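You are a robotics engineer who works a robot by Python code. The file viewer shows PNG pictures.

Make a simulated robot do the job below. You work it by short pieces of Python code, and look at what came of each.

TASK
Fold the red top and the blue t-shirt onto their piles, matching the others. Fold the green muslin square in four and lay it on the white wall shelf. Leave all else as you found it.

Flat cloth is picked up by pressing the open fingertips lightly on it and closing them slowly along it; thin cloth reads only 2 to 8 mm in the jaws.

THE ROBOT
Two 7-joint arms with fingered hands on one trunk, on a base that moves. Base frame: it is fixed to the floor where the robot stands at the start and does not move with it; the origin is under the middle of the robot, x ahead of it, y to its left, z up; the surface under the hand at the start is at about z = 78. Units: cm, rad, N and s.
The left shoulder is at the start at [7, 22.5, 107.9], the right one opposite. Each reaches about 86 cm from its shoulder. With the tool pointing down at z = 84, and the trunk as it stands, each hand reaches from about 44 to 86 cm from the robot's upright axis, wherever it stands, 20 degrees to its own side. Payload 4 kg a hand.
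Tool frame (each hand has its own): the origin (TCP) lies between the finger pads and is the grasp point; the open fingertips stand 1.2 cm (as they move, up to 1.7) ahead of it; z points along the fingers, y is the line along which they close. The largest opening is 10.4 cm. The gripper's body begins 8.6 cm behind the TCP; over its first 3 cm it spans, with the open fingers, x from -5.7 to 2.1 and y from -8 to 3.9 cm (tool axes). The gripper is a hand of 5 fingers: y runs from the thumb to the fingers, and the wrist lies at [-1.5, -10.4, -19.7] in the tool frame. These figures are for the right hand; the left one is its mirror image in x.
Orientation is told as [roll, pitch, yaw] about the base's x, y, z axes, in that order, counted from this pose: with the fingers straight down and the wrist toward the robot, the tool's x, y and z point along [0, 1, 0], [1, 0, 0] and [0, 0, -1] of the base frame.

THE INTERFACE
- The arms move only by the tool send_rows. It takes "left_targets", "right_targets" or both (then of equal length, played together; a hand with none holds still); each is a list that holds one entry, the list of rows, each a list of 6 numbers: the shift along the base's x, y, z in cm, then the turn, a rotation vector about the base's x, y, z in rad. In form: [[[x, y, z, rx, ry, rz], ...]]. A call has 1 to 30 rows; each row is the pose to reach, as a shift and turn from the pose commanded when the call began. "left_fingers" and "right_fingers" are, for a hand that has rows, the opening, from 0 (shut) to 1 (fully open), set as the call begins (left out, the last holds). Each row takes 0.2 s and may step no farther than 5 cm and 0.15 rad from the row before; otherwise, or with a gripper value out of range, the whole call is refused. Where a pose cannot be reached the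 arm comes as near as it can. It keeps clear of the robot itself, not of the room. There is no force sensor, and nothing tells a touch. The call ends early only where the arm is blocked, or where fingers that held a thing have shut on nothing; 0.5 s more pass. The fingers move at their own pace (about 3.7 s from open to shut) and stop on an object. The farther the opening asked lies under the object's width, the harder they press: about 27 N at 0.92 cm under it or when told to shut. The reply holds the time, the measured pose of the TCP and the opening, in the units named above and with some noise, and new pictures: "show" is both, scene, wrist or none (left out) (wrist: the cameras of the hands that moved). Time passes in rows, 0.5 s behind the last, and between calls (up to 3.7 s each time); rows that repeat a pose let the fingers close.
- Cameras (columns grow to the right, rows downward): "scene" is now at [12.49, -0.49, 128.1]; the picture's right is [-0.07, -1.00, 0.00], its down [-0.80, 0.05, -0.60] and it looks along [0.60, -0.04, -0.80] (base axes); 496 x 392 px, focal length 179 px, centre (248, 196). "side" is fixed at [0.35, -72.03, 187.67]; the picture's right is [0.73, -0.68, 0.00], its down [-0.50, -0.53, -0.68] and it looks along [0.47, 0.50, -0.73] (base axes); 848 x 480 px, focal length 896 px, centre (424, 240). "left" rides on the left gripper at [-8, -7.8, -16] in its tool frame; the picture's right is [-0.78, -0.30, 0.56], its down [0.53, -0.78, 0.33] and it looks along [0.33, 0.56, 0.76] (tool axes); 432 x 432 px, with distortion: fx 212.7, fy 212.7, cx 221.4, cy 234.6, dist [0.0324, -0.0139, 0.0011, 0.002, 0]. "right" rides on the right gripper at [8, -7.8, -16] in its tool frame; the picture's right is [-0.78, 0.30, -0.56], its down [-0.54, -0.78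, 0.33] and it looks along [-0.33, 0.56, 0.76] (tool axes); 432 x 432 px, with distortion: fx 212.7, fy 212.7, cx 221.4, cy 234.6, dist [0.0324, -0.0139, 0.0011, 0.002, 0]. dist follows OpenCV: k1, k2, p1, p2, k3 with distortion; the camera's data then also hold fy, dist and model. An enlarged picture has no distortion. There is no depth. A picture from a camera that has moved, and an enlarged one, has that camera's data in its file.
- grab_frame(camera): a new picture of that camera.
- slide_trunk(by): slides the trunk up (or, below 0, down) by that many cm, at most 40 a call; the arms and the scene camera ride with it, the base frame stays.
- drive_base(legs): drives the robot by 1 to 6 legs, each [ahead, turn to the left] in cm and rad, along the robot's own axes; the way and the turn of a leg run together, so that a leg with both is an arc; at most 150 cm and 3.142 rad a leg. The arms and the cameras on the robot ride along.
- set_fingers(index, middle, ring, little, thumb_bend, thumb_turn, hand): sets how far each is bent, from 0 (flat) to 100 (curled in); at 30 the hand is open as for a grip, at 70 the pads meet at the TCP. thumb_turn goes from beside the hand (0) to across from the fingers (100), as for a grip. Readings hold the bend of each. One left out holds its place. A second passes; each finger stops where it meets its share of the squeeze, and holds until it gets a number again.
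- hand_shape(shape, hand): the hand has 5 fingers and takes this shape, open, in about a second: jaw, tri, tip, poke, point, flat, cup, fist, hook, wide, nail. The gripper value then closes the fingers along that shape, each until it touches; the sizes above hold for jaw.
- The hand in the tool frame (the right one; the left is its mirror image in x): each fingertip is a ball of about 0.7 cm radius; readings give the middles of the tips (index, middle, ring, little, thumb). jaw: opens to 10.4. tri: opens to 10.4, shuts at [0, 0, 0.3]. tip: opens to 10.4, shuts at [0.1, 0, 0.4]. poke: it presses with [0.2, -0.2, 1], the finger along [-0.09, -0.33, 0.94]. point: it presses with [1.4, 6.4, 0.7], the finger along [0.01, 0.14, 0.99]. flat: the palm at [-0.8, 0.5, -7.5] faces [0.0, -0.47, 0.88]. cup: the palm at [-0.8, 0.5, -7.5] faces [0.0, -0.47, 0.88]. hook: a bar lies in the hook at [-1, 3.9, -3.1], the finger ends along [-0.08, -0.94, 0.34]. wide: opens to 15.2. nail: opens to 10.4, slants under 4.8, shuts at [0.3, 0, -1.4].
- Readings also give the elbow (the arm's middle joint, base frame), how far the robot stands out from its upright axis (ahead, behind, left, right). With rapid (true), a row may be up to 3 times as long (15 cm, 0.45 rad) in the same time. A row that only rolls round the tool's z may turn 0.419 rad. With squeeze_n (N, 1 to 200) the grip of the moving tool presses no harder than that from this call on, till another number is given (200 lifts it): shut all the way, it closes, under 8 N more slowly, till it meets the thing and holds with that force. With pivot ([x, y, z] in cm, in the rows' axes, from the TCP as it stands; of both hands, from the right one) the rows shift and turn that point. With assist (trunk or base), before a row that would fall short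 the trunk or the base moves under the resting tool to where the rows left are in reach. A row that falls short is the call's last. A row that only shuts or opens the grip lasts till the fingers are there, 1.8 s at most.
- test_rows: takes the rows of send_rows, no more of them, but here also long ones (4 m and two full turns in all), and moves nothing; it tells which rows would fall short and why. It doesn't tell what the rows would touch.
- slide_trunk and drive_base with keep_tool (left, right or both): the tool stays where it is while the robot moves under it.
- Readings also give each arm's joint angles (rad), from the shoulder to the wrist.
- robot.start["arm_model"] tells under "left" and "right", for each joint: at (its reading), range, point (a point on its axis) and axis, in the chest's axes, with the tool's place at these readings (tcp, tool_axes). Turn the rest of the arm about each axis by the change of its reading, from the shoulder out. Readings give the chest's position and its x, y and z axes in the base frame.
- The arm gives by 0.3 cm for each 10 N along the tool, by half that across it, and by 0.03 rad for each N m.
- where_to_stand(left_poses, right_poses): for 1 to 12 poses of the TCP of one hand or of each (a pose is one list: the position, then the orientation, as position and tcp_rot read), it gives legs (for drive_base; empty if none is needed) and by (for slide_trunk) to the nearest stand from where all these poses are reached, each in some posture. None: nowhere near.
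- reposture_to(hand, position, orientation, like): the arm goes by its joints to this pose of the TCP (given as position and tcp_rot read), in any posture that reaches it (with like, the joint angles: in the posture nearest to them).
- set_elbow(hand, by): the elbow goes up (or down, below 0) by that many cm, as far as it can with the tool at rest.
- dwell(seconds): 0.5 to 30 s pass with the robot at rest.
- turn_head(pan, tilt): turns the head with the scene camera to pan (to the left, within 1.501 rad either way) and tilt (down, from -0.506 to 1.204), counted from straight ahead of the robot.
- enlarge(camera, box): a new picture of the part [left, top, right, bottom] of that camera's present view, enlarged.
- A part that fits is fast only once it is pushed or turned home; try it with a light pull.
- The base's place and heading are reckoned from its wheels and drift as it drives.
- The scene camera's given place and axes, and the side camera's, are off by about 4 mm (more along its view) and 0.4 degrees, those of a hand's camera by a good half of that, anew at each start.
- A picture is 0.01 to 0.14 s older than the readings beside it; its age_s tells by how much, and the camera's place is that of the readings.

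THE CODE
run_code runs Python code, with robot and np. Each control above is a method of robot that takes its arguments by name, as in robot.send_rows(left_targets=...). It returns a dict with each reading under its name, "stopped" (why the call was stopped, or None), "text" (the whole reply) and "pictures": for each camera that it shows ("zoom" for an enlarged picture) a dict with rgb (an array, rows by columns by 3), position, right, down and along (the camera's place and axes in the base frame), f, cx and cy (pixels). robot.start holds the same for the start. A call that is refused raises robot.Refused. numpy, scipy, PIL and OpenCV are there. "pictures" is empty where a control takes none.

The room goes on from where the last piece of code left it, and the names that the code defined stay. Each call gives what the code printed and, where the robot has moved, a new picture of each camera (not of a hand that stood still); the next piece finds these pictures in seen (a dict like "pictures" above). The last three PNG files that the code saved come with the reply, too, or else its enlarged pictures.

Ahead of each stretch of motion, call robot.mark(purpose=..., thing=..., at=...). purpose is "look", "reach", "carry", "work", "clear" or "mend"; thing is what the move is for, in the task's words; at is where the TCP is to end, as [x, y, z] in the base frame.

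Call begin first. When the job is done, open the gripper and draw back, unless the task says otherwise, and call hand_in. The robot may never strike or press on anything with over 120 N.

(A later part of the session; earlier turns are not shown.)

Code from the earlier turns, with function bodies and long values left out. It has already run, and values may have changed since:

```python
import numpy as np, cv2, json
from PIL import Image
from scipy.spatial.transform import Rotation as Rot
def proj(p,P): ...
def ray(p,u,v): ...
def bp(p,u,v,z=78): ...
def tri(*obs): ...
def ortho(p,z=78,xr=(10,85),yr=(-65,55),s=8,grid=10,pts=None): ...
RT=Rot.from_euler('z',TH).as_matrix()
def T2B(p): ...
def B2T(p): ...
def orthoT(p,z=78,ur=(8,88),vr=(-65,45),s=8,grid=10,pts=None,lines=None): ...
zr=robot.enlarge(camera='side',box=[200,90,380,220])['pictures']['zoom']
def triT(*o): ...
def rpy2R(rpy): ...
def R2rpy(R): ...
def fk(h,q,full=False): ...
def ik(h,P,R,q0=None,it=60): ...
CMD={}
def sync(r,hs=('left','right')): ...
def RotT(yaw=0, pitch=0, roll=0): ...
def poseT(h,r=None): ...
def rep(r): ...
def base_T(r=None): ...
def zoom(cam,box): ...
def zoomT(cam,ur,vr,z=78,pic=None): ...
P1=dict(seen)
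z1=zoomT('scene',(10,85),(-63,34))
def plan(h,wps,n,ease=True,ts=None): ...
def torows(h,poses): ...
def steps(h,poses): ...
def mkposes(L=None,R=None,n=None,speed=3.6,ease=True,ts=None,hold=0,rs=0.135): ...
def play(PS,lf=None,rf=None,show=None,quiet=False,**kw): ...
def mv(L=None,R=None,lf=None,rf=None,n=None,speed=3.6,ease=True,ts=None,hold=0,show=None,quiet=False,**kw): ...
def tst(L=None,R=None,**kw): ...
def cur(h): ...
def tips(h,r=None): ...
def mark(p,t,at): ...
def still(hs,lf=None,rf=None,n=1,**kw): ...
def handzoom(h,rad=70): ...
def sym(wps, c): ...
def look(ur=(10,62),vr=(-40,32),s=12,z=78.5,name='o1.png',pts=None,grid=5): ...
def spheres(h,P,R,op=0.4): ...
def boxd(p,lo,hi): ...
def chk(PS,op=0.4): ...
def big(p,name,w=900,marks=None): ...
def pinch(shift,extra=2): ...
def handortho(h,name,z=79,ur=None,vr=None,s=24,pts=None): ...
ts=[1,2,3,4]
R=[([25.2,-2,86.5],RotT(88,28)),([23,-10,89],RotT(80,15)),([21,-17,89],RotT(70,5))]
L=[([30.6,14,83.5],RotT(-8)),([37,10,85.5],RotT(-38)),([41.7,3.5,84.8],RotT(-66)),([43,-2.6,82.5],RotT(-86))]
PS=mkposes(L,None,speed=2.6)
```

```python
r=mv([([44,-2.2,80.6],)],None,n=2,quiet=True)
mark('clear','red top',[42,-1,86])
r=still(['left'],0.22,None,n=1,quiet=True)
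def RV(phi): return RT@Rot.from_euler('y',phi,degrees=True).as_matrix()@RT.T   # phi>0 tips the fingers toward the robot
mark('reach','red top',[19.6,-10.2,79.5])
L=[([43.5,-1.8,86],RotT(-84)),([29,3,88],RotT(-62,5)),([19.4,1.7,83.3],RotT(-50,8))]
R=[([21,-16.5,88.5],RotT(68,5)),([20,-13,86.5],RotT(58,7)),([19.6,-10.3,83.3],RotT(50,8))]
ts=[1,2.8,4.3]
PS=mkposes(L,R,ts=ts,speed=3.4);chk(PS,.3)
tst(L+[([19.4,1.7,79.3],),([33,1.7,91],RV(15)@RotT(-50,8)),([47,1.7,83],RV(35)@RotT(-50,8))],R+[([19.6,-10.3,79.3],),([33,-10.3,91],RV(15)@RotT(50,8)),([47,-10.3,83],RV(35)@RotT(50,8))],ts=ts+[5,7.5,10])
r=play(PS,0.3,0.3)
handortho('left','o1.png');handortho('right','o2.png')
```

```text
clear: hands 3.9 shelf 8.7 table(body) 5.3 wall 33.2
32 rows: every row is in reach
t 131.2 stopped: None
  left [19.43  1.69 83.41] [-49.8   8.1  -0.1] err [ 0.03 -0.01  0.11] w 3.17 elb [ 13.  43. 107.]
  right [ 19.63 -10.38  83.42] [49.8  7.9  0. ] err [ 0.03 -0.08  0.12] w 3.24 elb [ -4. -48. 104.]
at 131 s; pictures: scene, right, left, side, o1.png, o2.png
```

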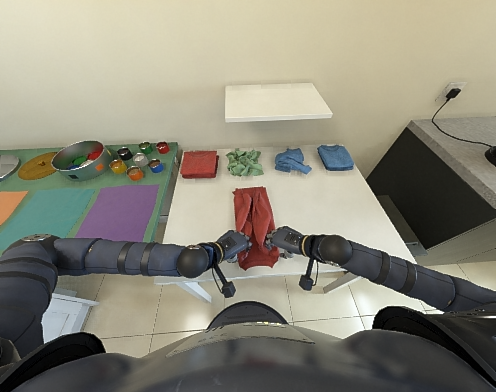

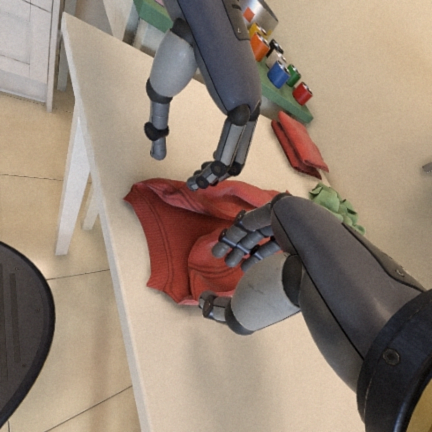

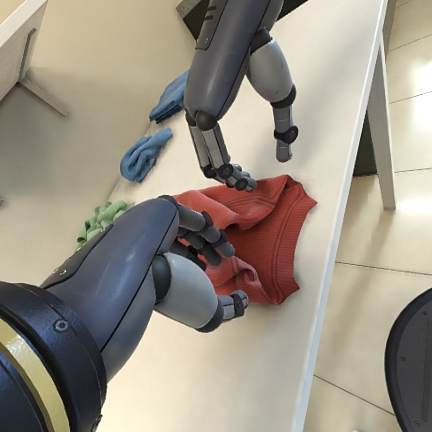

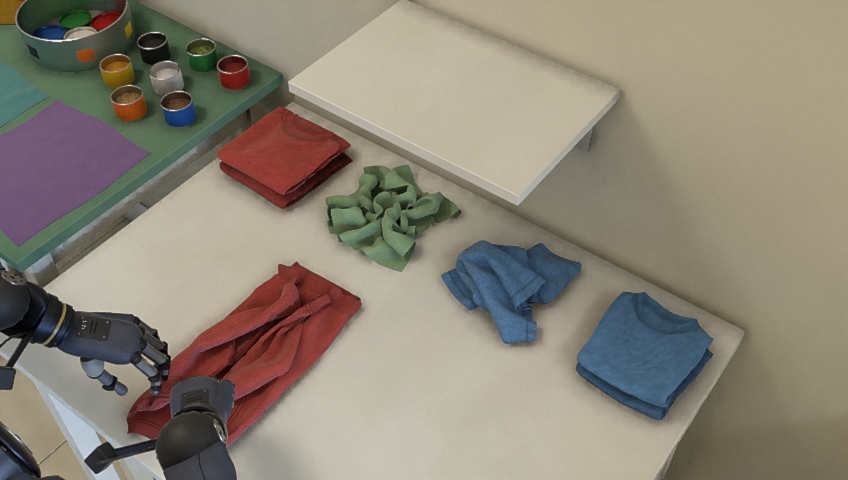

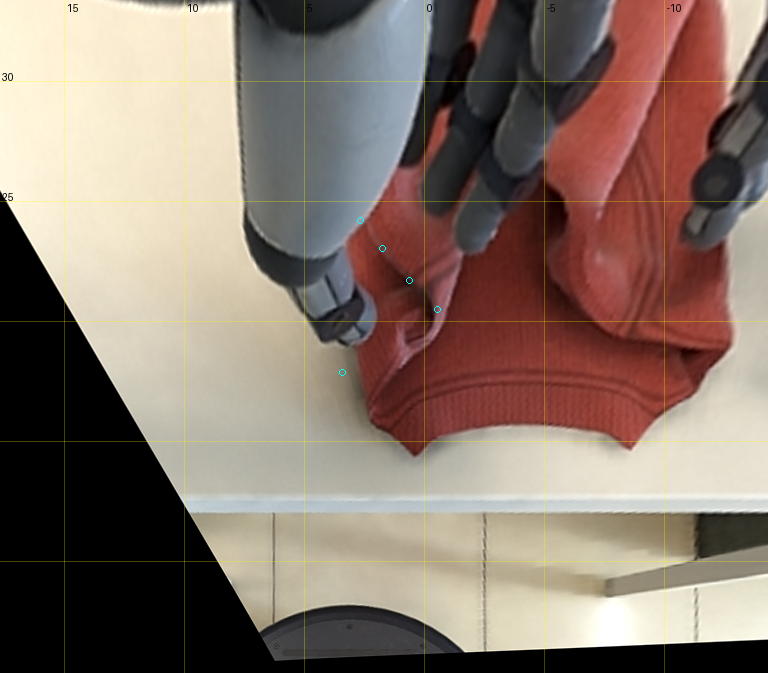

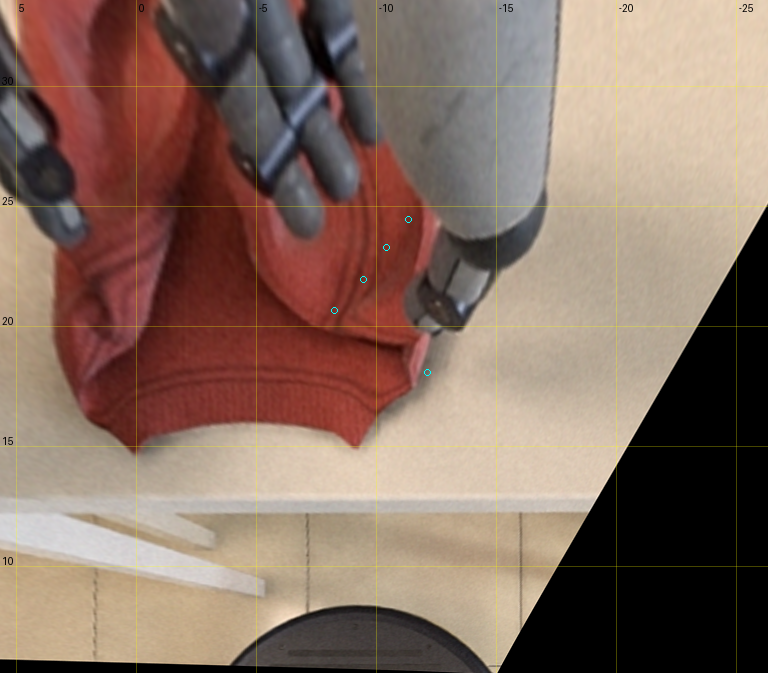

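```python
r=mv([([19.3,1.5,79.15],)],[([19.5,-10.3,79.15],)],n=3)
r=pinch({'left':[0.3,-0.4,0],'right':[0.3,0.4,0]})
mark('work','red top',[47,-10.3,83])
L=[([21.5,1.3,84.5],RV(3)@RotT(-50,8)),([27,1.5,89],RV(10)@RotT(-50,8))]
R=[([21.7,-10.1,84.5],RV(3)@RotT(50,8)),([27.2,-10.2,89],RV(10)@RotT(50,8))]
r=mv(L,R,speed=2.4)
```

```text
t 132.3 stopped: None
  left [19.24  1.44 79.54] [-50.    8.1  -0.1] err [-0.06 -0.06  0.39] w 3.22 elb [ 12.  43. 105.]
  right [ 19.41 -10.29  79.52] [49.9  8.  -0.1] err [-0.09  0.01  0.37] w 3.27 elb [ -4. -47. 103.]
t 136.2 stopped: None
  left [19.51  1.06 79.52] [-50.    8.2  -0.2] err [-0.09 -0.04  0.37] w 0.0 elb [ 12.  42. 105.]
  right [19.76 -9.79 79.55] [49.9  8.3 -0.2] err [-0.04  0.11  0.4 ] w 0.0 elb [ -4. -47. 103.]
t 138.1 stopped: None
  left [27.02  1.44 89.15] [-49.3   1.6  -7.7] err [ 0.02 -0.06  0.15] w 0.0 elb [ 18.  43. 115.]
  right [ 27.15 -10.18  89.11] [49.3  1.6  7.9] err [-0.05  0.02  0.11] w 0.0 elb [  5. -46. 106.]
at 138 s; pictures: scene, right, left, side
```

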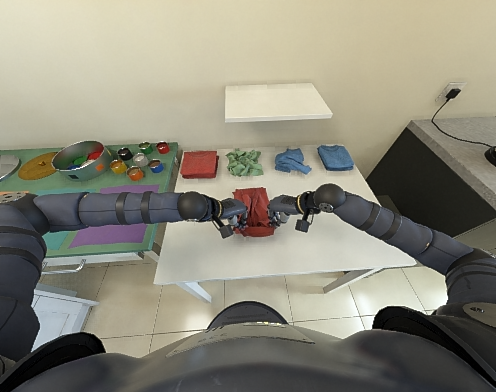

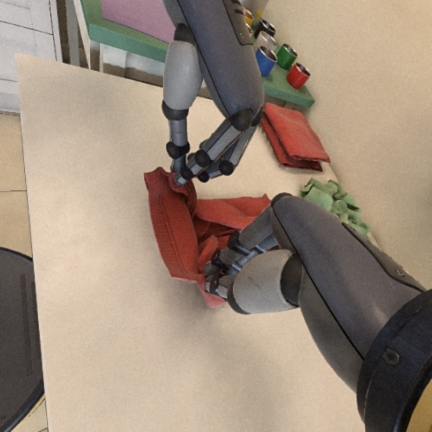

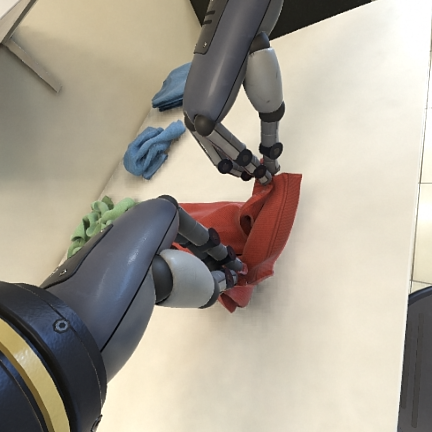

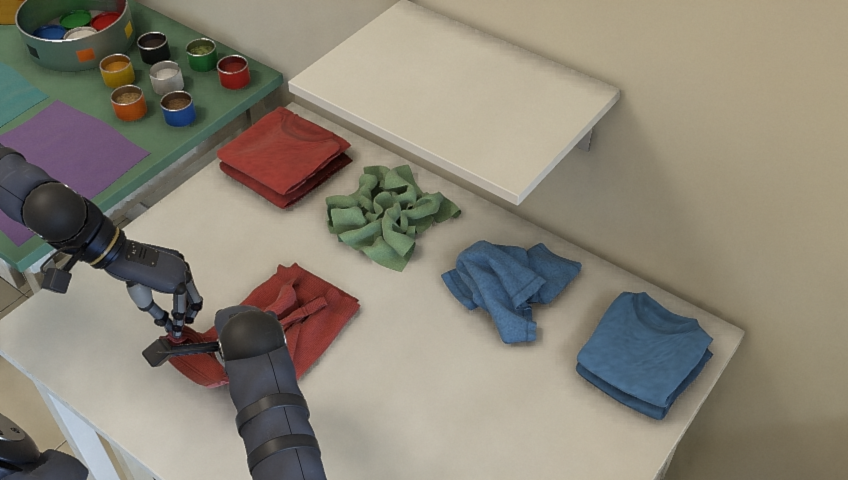

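```python
L=[([34,1.5,91],RV(22)@RotT(-50,8)),([41.5,1.5,88.5],RV(35)@RotT(-50,8)),([46.3,1.5,83.3],RV(45)@RotT(-50,8))]
R=[([34.2,-10.2,91],RV(22)@RotT(50,8)),([41.7,-10.2,88.5],RV(35)@RotT(50,8)),([46.5,-10.2,83.3],RV(45)@RotT(50,8))]
tst(L,R)
PS=mkposes(L,R,speed=2.4);chk(PS,0)
```

```text
8 rows: left hand would fall short: row 7, 8 (row 7: the arm is stretched; short by 0.4 cm and 0.017 rad; the last pose is in reach with the trunk moved by -10.0 cm; with assist the robot looks for a place from which the rows are in reach) | right hand would fall short: row 8 (row 8: the arm is stretched; short by 1.0 cm and 0.017 rad; the last pose is in reach with the trunk moved by -5.0 cm; with assist the robot looks for a place from which the rows are in reach)
clear: hands 4.7 shelf 2.2 table(body) 3.5 wall 23.7
at 138 s; pictures: scene, side
```

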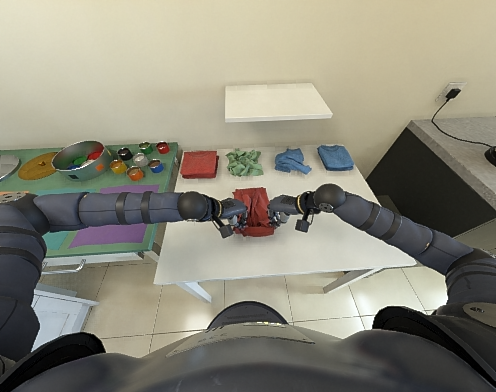

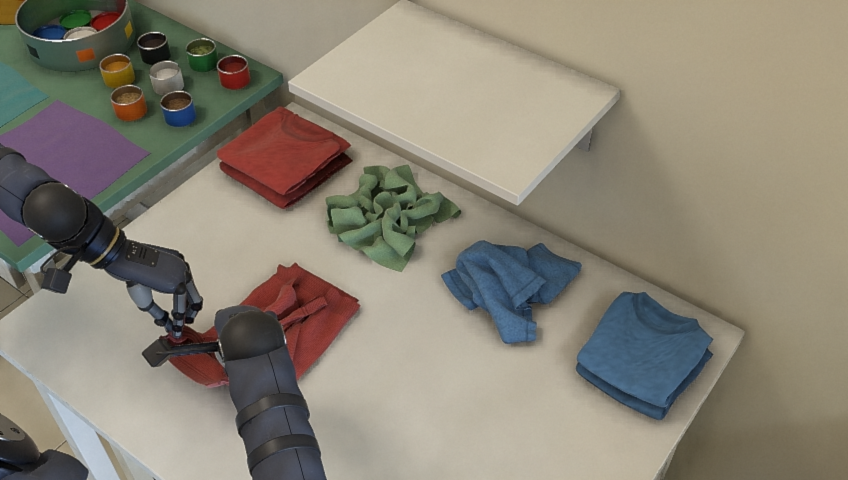

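```python
r=robot.slide_trunk(by=-10,keep_tool='both');rep(r)
tst(L,R)
r=play(PS)
zz=look(vr=(-30,36),s=12)
```

```text
t 140.4 stopped: None
  left [27.04  1.5  89.2 ] [-49.3   1.7  -7.7] err [0.04 0.   0.2 ] w 0.0 elb [ 19.  43. 111.]
  right [ 27.2  -10.18  89.17] [49.2  1.7  7.9] err [-0.    0.02  0.17] w 0.0 elb [  8. -46.  99.]
8 rows: every row is in reach
t 143.5 stopped: None
  left [46.29  1.44 83.44] [-54.  -20.3 -35.2] err [-0.01 -0.06  0.14] w 0.0 elb [ 25.  23. 107.]
  right [ 46.47 -10.18  83.39] [ 54.2 -20.4  35.3] err [-0.03  0.02  0.09] w 0.0 elb [ 24. -27. 103.]
at 143 s; pictures: scene, right, left, side, o1.png
```

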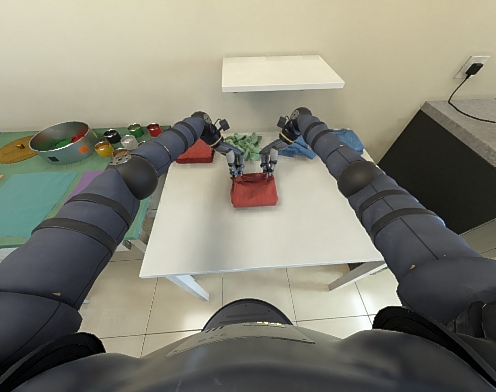

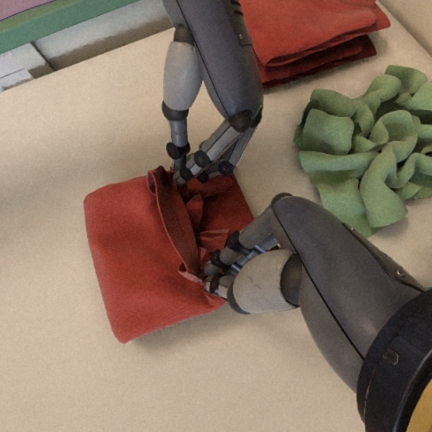

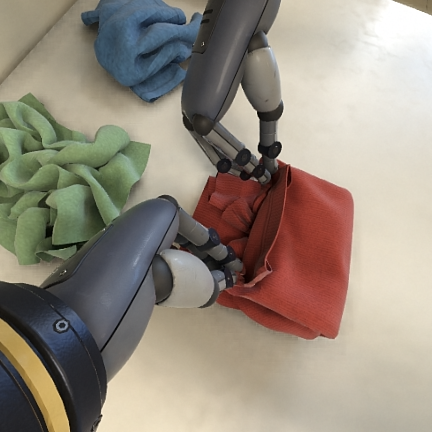

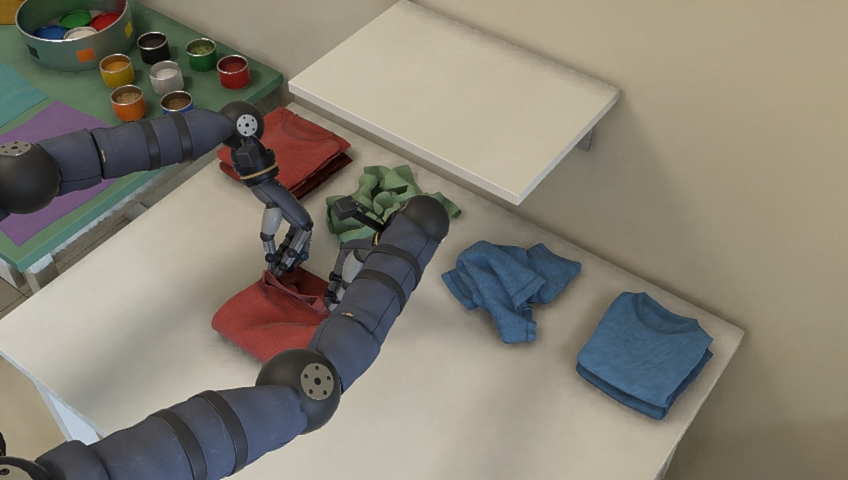

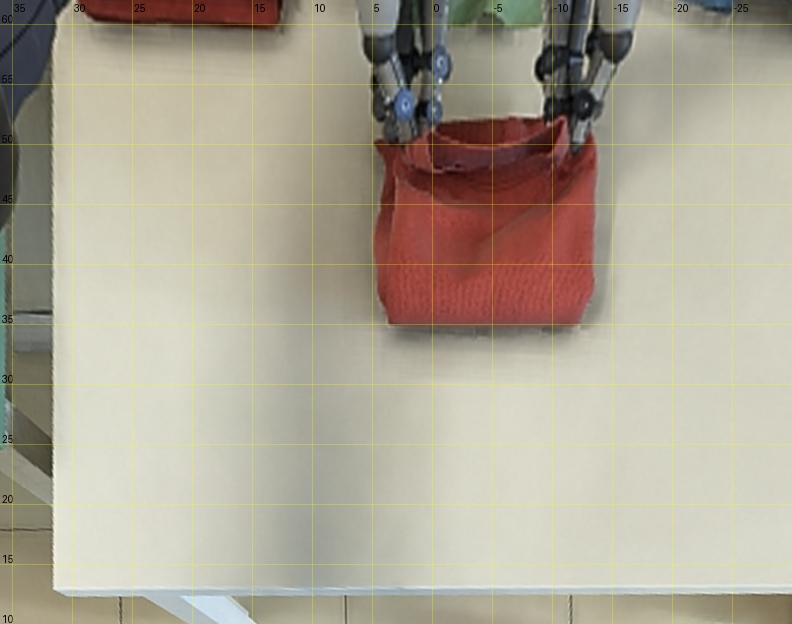

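```python
r=mv([([47,1.8,82.4],)],[([47.1,-10.3,82.4],)],n=2,quiet=True)
mark('clear','red top',[50,-17,87])
r=still(['left','right'],0.22,0.22,n=1,quiet=True)
L=[([49.5,3.5,84.3],RV(42)@RotT(-50,8)),([50.5,8,86],RV(20)@RotT(-50,12)),([48,11,87.5],RotT(-48,18))]
R=[([49.5,-12,84.3],RV(42)@RotT(50,8)),([50.5,-16.5,86],RV(20)@RotT(50,12)),([48,-19.5,87.5],RotT(48,18))]
PS=mkposes(L,R,speed=2.4);chk(PS,0.3);tst(L,R)
r=play(PS,0.3,0.3)
zz=look(ur=(28,85),vr=(-25,36),s=14,z=80)
d=zoom('side',[190,240,400,400]);big(d,'o2.png',848)
```

```text
clear: hands 5.2 shelf 0.4 table(body) 3.2 wall 21.9
9 rows: left hand would fall short: row 1, 2 (row 1: joint 4 at its end (1 is at the shoulder); short by 1.8 cm and 0.017 rad; another posture of the arm reaches the last pose; with assist the robot looks for a place from which the rows are in reach)
t 146.8 stopped: None
  left [46.84  1.76 82.52] [-54.  -20.4 -35.4] err [-1.16 -9.24 -4.98] w 3.08 elb [ 24.  17. 107.]
  right [ 48.1  -10.9   83.31] [ 53.8 -20.   34.7] err [ 0.1   8.6  -4.19] w 3.01 elb [ 25. -24. 106.]
at 147 s; pictures: scene, right, left, side, o1.png, o2.png
```

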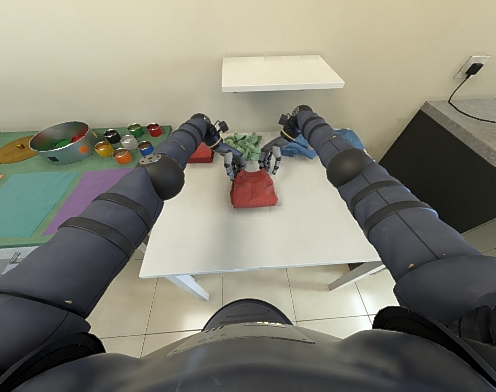

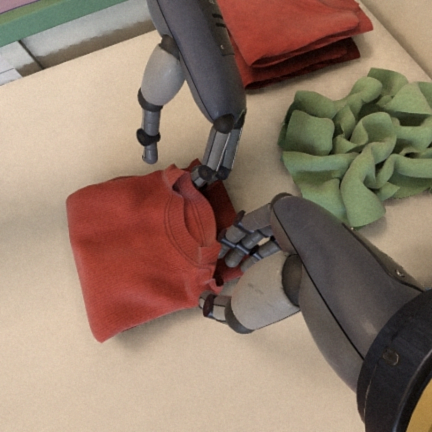

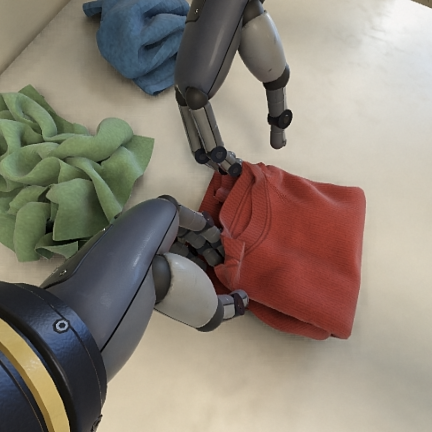

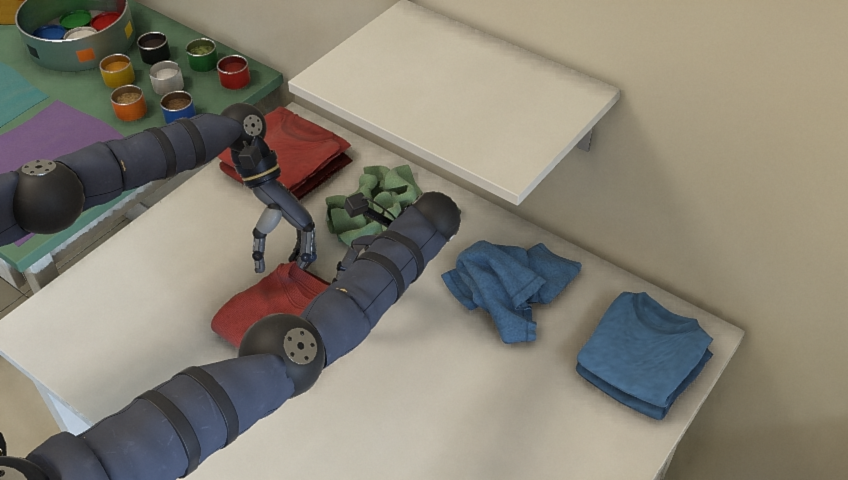

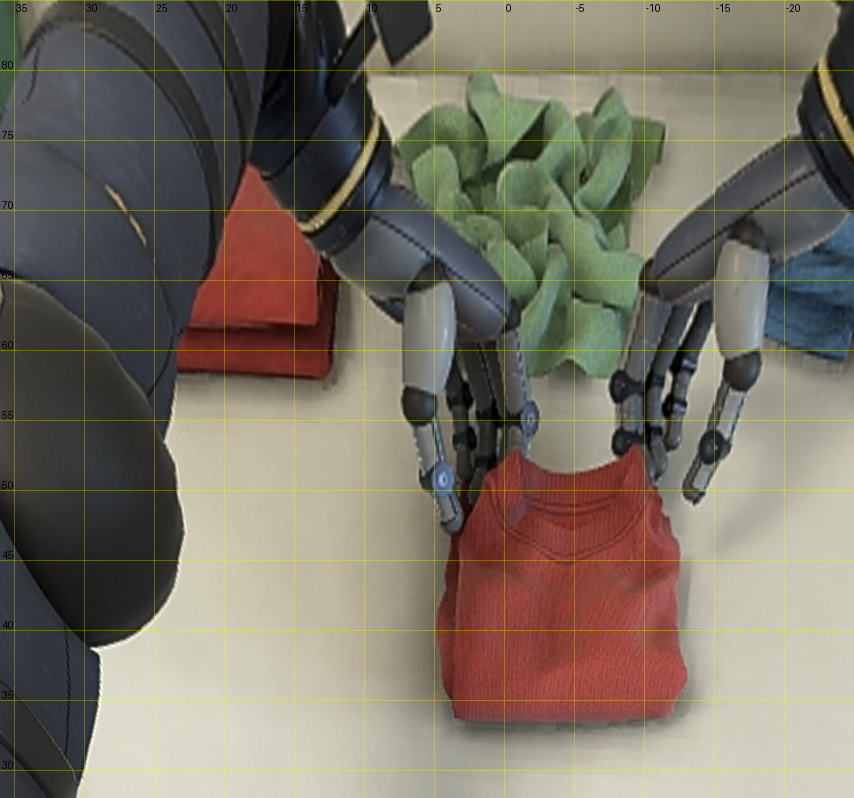

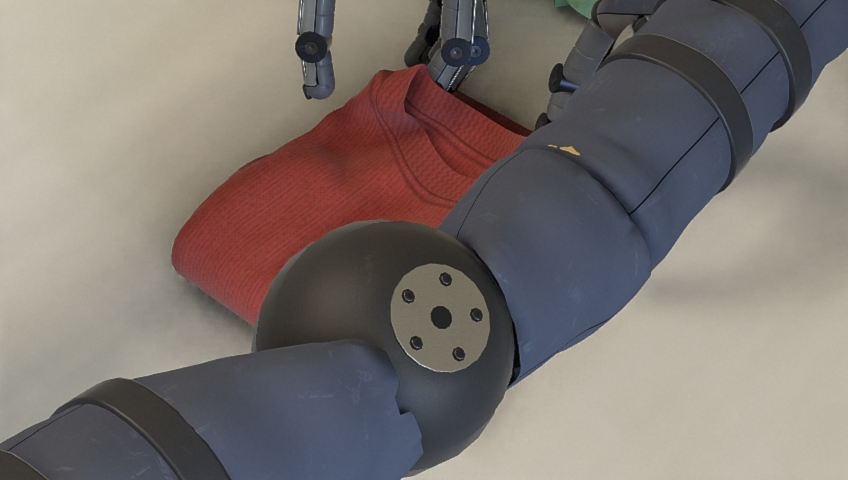

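```python
print(r['text'])
_play=play
def play(PS,lf=None,rf=None,show=None,quiet=False,test=True,**kw):
    N=len(next(iter(PS.values())))
    if test and N>1:
        idx=np.unique(np.linspace(0,N-1,min(N,30)).round().astype(int))
        t=robot.test_rows(**{h+'_targets':[torows(h,[PS[h][i] for i in idx])] for h in PS})
        if 'every row is in reach' not in t['text']: raise RuntimeError('NOT MOVED: '+t['text'][:700])
    r=_play(PS,lf,rf,show,quiet,**kw)
    for h in PS:
        if np.linalg.norm(np.array(r[h+'_position'])-CMD[h][0])>1.5:
            print(r['text'][:500]);sync(r,list(PS));raise RuntimeError('fell short')
    return r
sync(r)
L=[([48.3,3.3,83.6],RV(36)@RotT(-50,8)),([50,7,85.5],RV(16)@RotT(-50,12)),([49,10,87],RotT(-48,18))]
R=[([49.3,-12,84.2],RV(37)@RotT(50,8)),([50.3,-15.5,85.8],RV(16)@RotT(50,12)),([49,-18.5,87],RotT(48,18))]
PS=mkposes(L,R,speed=2.4);chk(PS,0.3);tst(L,R)
```

```text
time: 146.8
left_position: [45.82, 9.87, 82.52]
left_tcp_rot: [-0.618, 0.356, -0.768]
left_grip_width: 3.08
left_shape: jaw
left_bend: [59.0, 58.0, 58.0, 58.0, 58.0, 100.0]
left_fingertips: [[-0.58, 2.19, 0.43], [1.13, 2.28, 0.41], [2.79, 2.33, -0.04], [4.33, 2.56, -1.24], [0.07, -2.39, 0.25]]
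left_joint angles: [1.354, -0.154, -1.475, 0.04, 2.042, -1.466, -0.536]
left_elbow: [21.1, 20.8, 107.1]
left hand out of reach, approached as far as the arm can: row 1 (row 1: joint 4 at its end (1 is at the shoulder); short by 1.6 cm and 0.017 rad)
right_position: [49.26, -2.38, 83.31]
right_tcp_rot: [0.606, 0.349, 1.114]
right_grip_width: 3.01
right_shape: jaw
right_bend: [58.0, 58.0, 58.0, 58.0, 59.0, 100.0]
right_fingertips: [[0.65, 2.18, 0.36], [-1.13, 2.17, 0.46], [-2.68, 2.31, 0.02], [-4.34, 2.51, -1.25], [-0.01, -2.35, 0.28]]
right_joint angles: [1.288, 0.12, -0.906, 0.284, 1.487, -1.59, -0.562]
right_elbow: [28.5, -18.9, 105.9]
left joints allow a turn about the tool's z of: [0.0, 0.0]
right joints allow a turn about the tool's z of: [1.571, 0.0]
trunk travel left (down, up): [-63.4, 30.6]
robot x, y, heading: [-14.2, -1.01, 0.18]
stands out: [74.0, 27.0, 31.0, 32.0]
chest position: [-14.21, -1.22, 113.9]
chest axes: [[0.9847, 0.1743, -0.0002], [-0.1743, 0.9847, 0.0002], [0.0002, -0.0002, 1.0]]
head pan, tilt: [-0.068, 0.925]
clear: hands 5.6 shelf 1.0 table(body) 3.1 wall 22.7
9 rows: every row is in reach
at 147 s; pictures: scene, side
```

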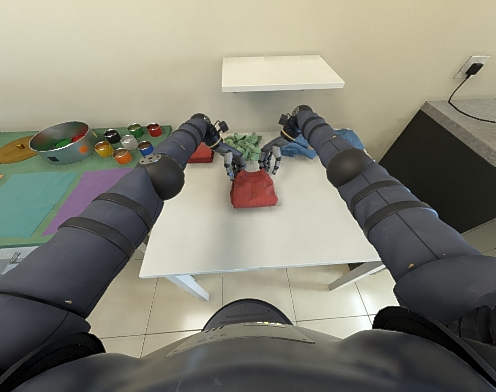

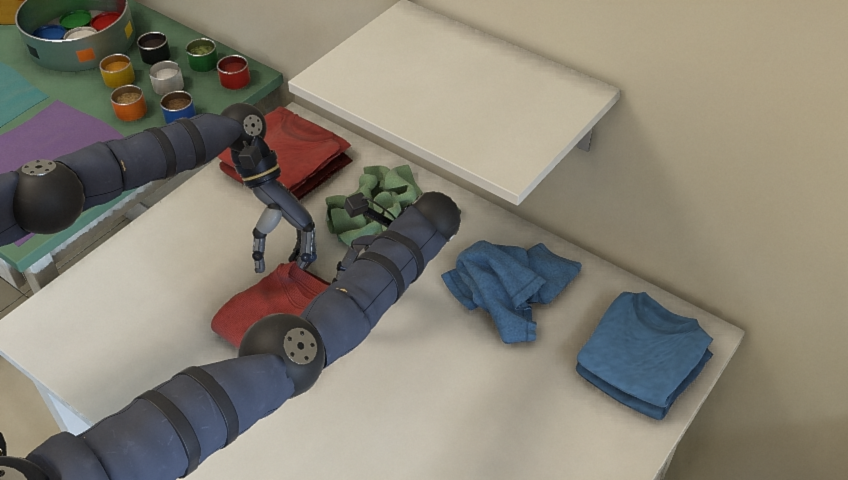

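```python
r=play(PS)
zz=look(ur=(28,85),vr=(-25,36),s=14,z=80)
handortho('left','o2.png',z=80,ur=(30,60),vr=(-18,14));handortho('right','o3.png',z=80,ur=(30,60),vr=(-22,10))
```

```text
t 149.3 stopped: None
  left [48.99 10.01 87.02] [-47.9  18.    0.1] err [-0.01  0.01  0.02] w 3.08 elb [ 18.  45. 107.]
  right [ 49.   -18.54  87.04] [47.8 17.9 -0.2] err [-0.   -0.04  0.04] w 3.06 elb [ 11. -43.  97.]
at 149 s; pictures: scene, right, left, side, o1.png, o2.png, o3.png
```

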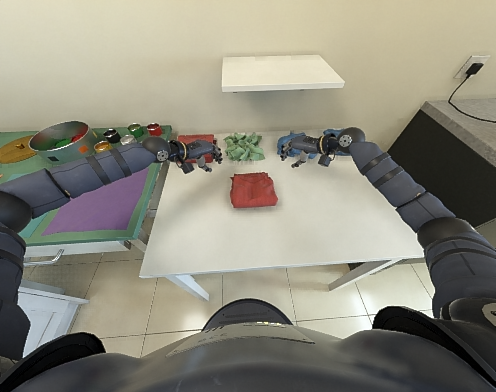

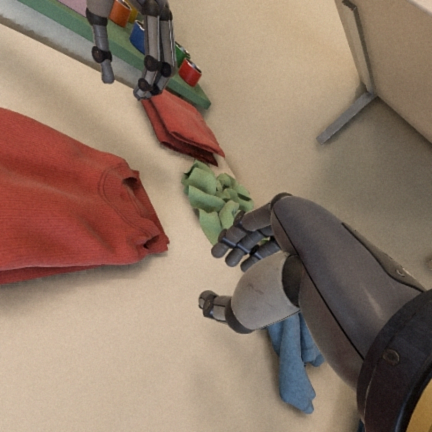

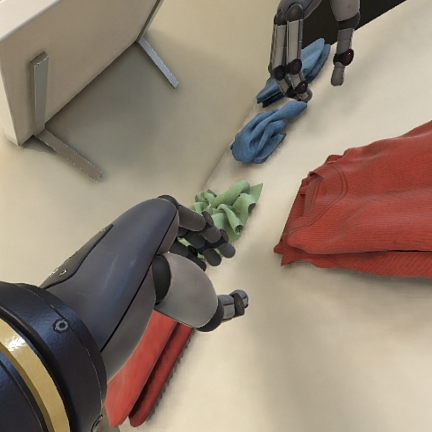

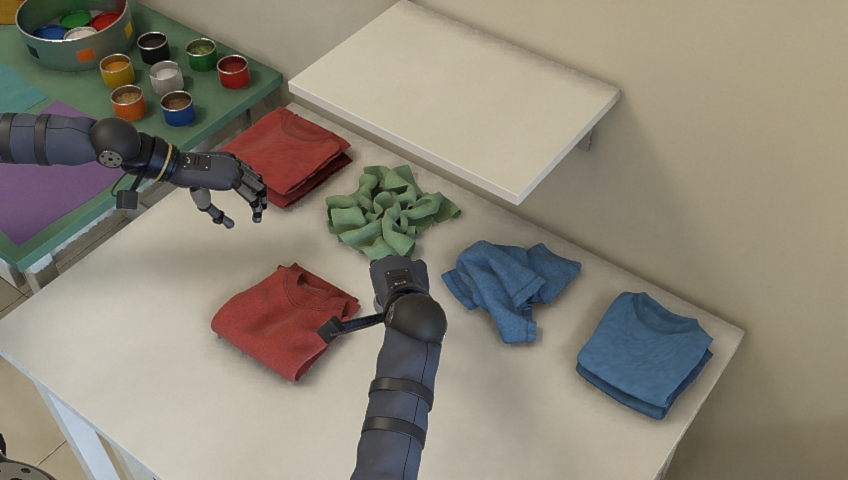

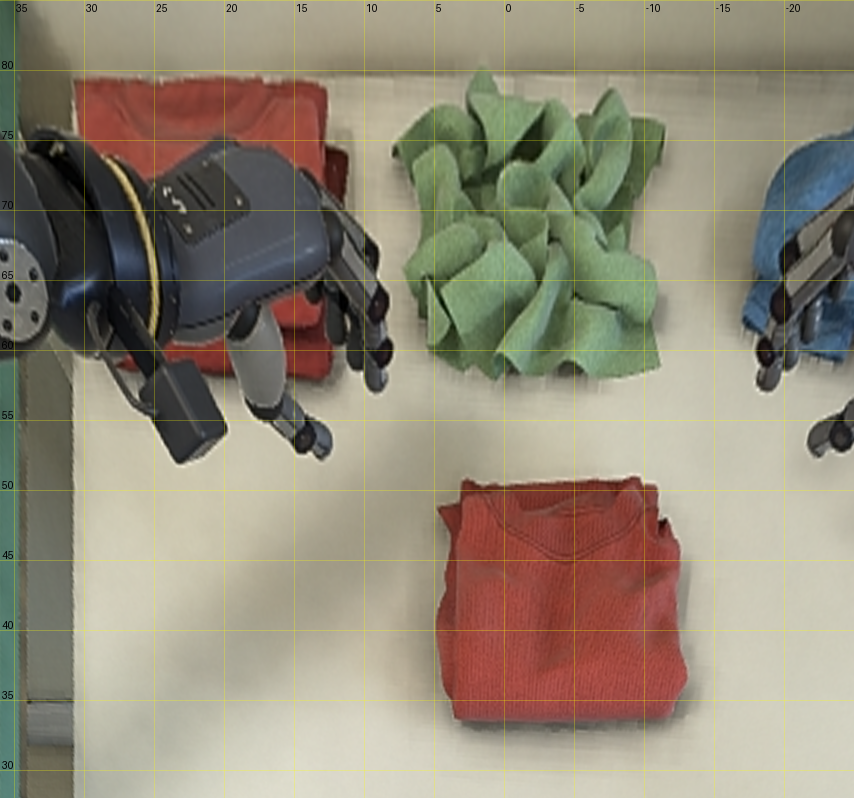

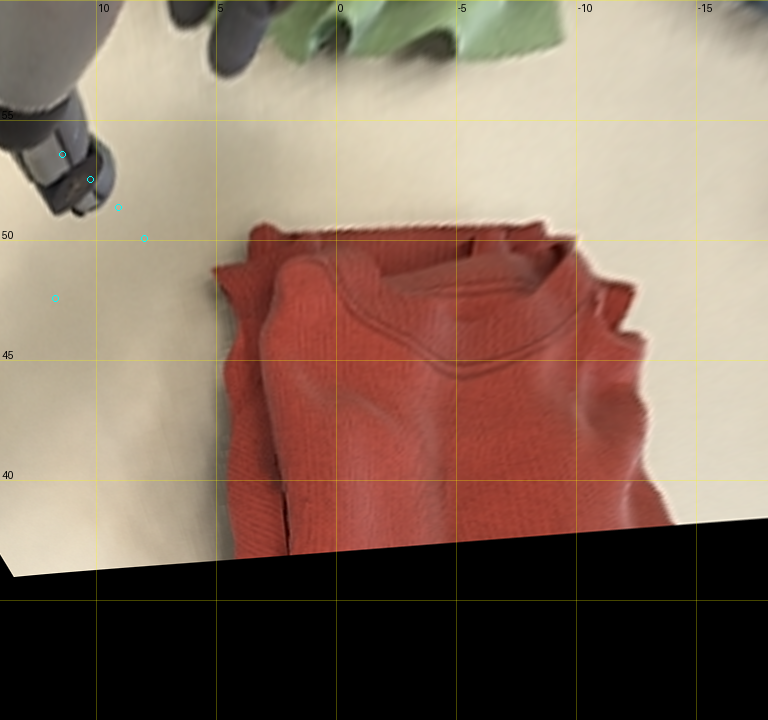

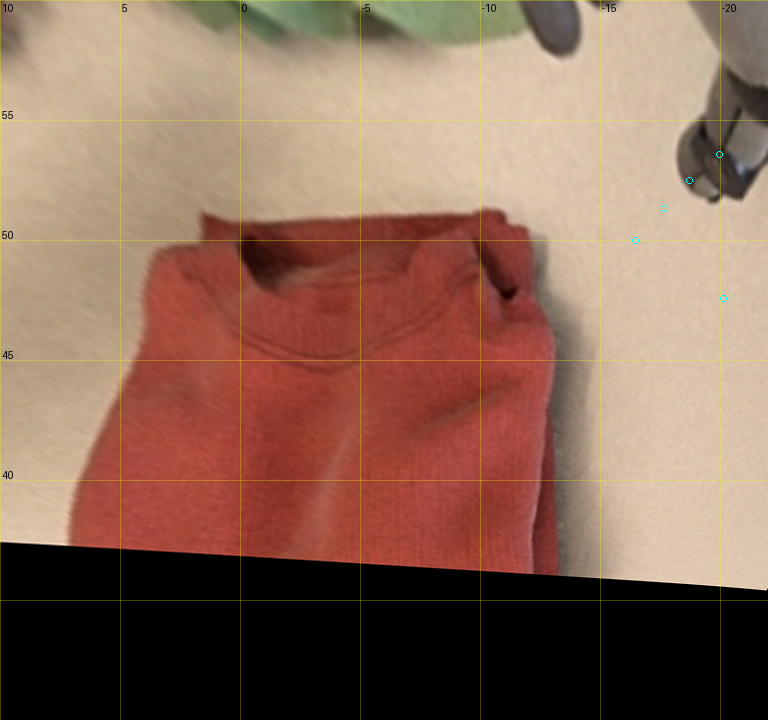

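```python
zl_=zoom('scene',[130,240,400,340]);k=big(zl_,'o1.png',992)
orthoT(zl_,z=0,ur=(-5,45),vr=(-70,40),s=8).save('o2.png')
A=orthoT(zr,z=83,ur=(54,82),vr=(6,34),s=16,grid=5);B=orthoT(z1,z=83,ur=(54,82),vr=(6,34),s=16,grid=5);C=orthoT(P1['left'],z=83,ur=(54,82),vr=(6,34),s=16,grid=5)
I=Image.new('RGB',(A.width*3,A.height));[I.paste(x,(i*A.width,0)) for i,x in enumerate((A,B,C))];I.save('o3.png')
```

```text
at 149 s; pictures: o1.png, o2.png, o3.png
```

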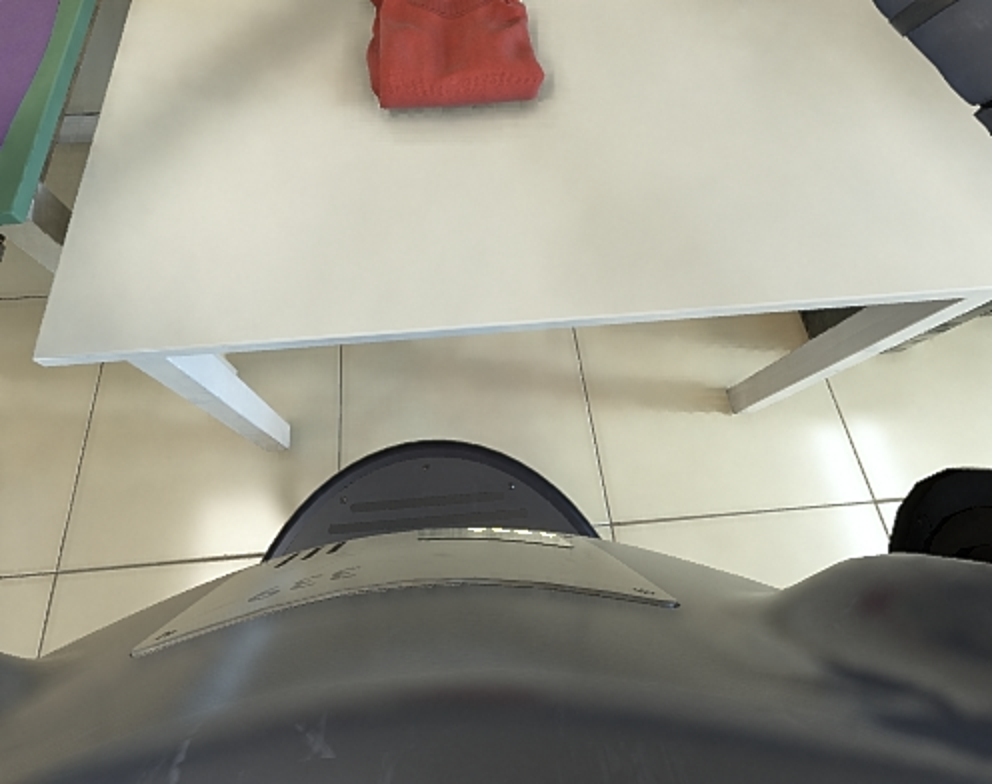

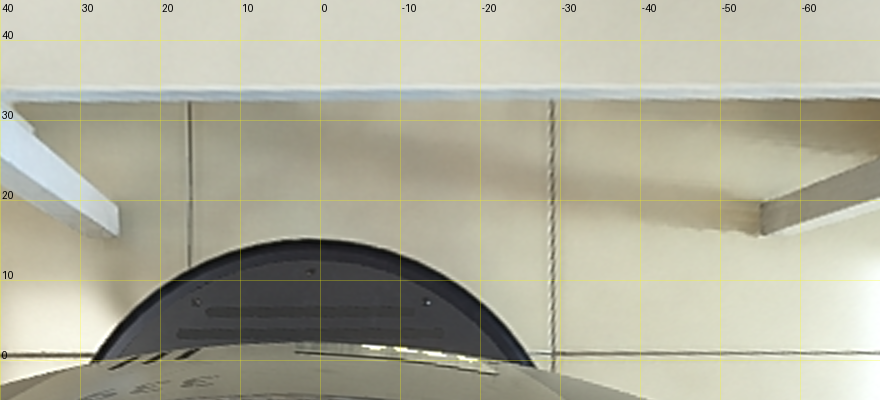

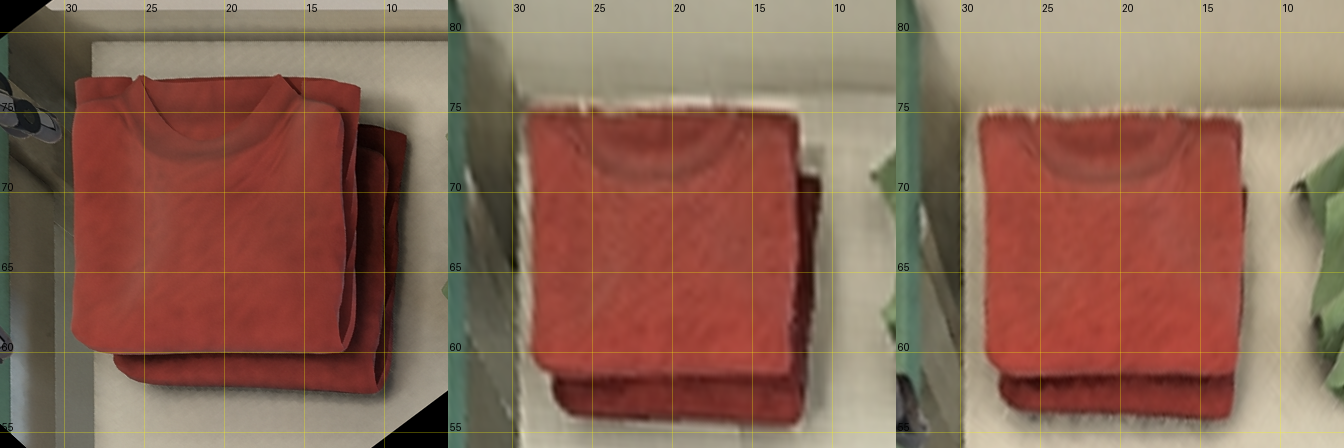

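```python
mark('reach','red top',[45.6,-11.8,79.8])
L=[([46.5,5,84],RotT(-58,20)),([45.6,2.9,79.85],RotT(-62,20))]
R=[([46.5,-13.7,84],RotT(58,20)),([45.6,-11.8,79.75],RotT(62,20))]
PS=mkposes(L,R,speed=2.2);chk(PS,0.4)
r=play(PS,0.42,0.36)
print(tips('left'),tips('right'))
a=handzoom('left',90);b=handzoom('right',90)
```

```text
clear: hands 7.0 shelf 11.6 table(body) 2.2 wall 28.7
t 151.2 stopped: None
  left [45.6   2.96 80.22] [-61.8  20.    0.2] err [-0.    0.06  0.37] w 4.3 elb [ 19.  41. 102.]
  right [ 45.66 -11.85  80.12] [61.9 19.9 -0.3] err [ 0.06 -0.05  0.37] w 3.68 elb [ 11. -40.  94.]
[[46.42  0.16 80.8 ]
 [47.93  0.95 80.83]
 [49.37  1.89 81.16]
 [50.53  2.86 82.41]
 [44.47  5.33 79.02]] [[ 46.45  -9.3   80.62]
 [ 47.81 -10.18  80.55]
 [ 49.29 -11.07  81.01]
 [ 50.51 -11.83  82.19]
 [ 44.64 -13.95  78.88]]
at 151 s; pictures: scene, right, left, side, 205_zoom.png, 207_zoom.png
```

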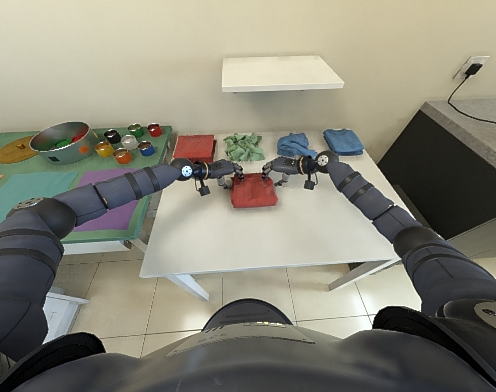

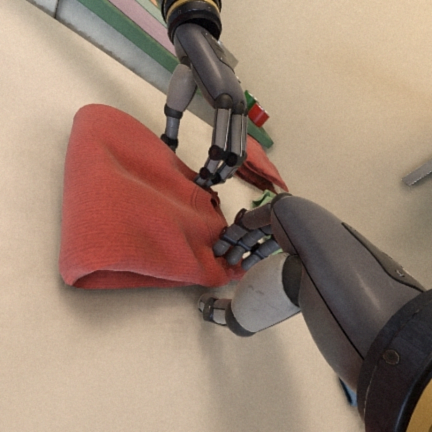

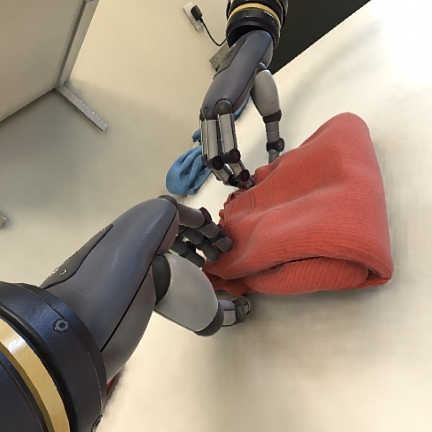

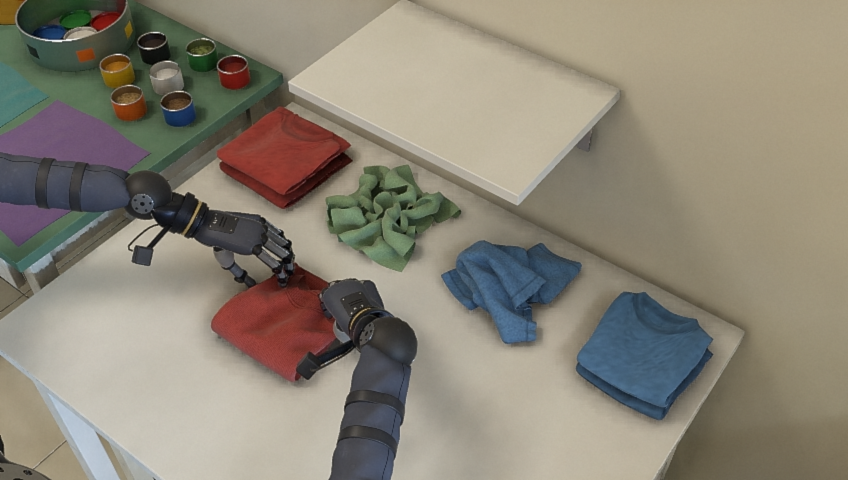

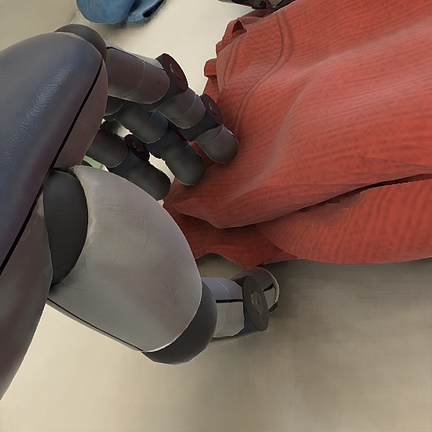

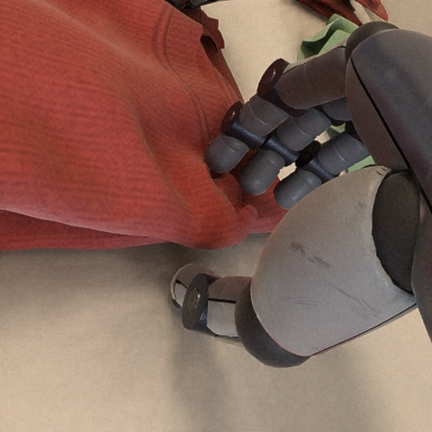

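```python
r=pinch({'left':[0.8,-1.5,-0.62],'right':[0.75,1.45,-0.52]})
mark('carry','red top',[73.5,13.8,85])
L=[([46.6,1.6,85],RV(-10)@RotT(-62,20))];R=[([46.6,-10.5,85],RV(-10)@RotT(62,20))]
r=mv(L,R,speed=2)
a=handzoom('left',130);b=handzoom('right',130)
```

```text
t 153.7 stopped: None
  left [46.4   1.39 79.77] [-61.8  20.3   0.2] err [ 0.   -0.01  0.54] w 0.0 elb [ 19.  39. 102.]
  right [ 46.34 -10.38  79.68] [62.  20.2 -0.4] err [-0.01 -0.03  0.45] w 0.0 elb [ 12. -39.  93.]
t 155.0 stopped: None
  left [46.64  1.68 85.06] [-65.5  24.2   9.6] err [0.04 0.08 0.06] w 0.0 elb [ 19.  41. 105.]
  right [ 46.69 -10.53  85.01] [65.7 24.3 -9.9] err [ 0.09 -0.03  0.01] w 0.0 elb [ 11. -41.  94.]
at 155 s; pictures: scene, right, left, side, 214_zoom.png, 216_zoom.png
```

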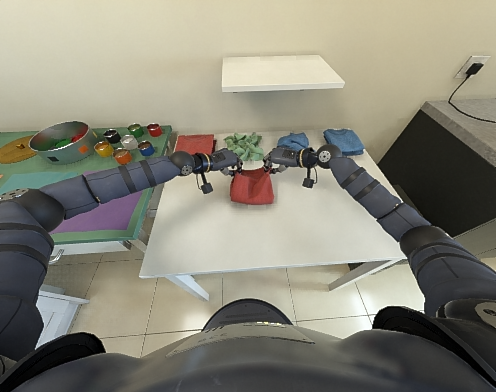

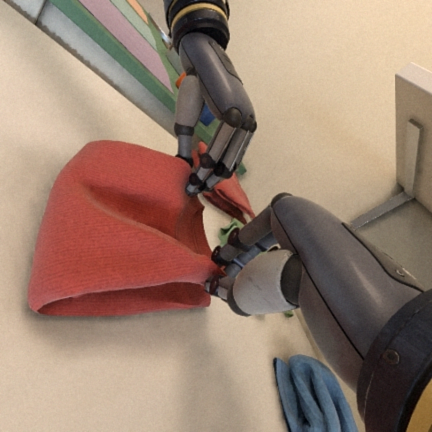

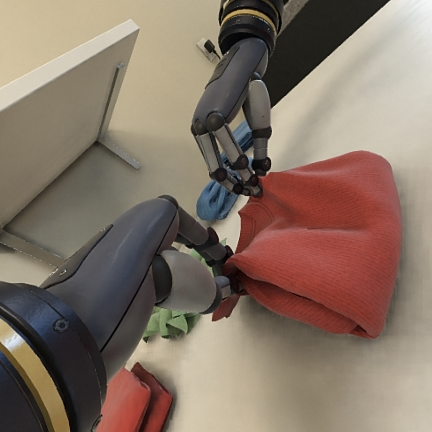

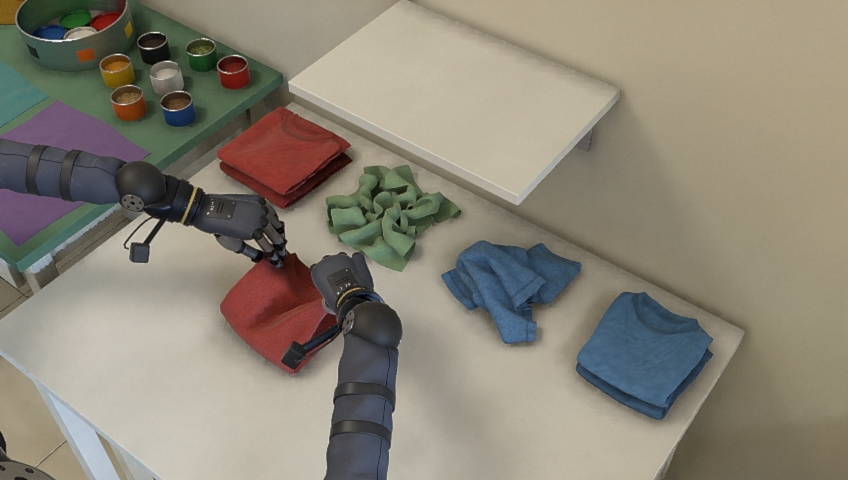

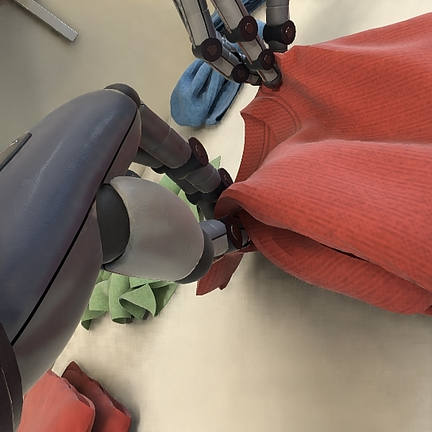

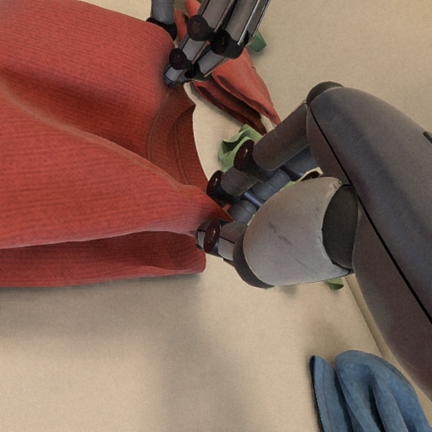

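```python
mark('mend','red top',[45.6,-10.3,80])
r=mv([([46.5,1.6,80.3],RotT(-62,20))],[([46.4,-10.7,80.6],RotT(62,20))],speed=2,quiet=True)
r=mv(None,[([46.2,-11,81.3],),([46,-11,82.6],RotT(66,20))],rf=0.48,n=8)
handortho('right','o1.png',z=78.6,ur=(30,60),vr=(-22,10));b=handzoom('right',130);big(b,'o2.png',800)
```

```text
t 158.0 stopped: None
  left [46.46  1.64 80.41] [-62.   20.1   0.1] err [-0.04  0.04  0.11] w 0.0 elb [ 20.  39. 103.]
  right [ 46.04 -11.05  82.57] [65.9 20.1  0. ] err [ 0.04 -0.05 -0.03] w 5.06 elb [ 12. -40.  95.]
at 158 s; pictures: scene, right, left, side, o1.png, o2.png
```

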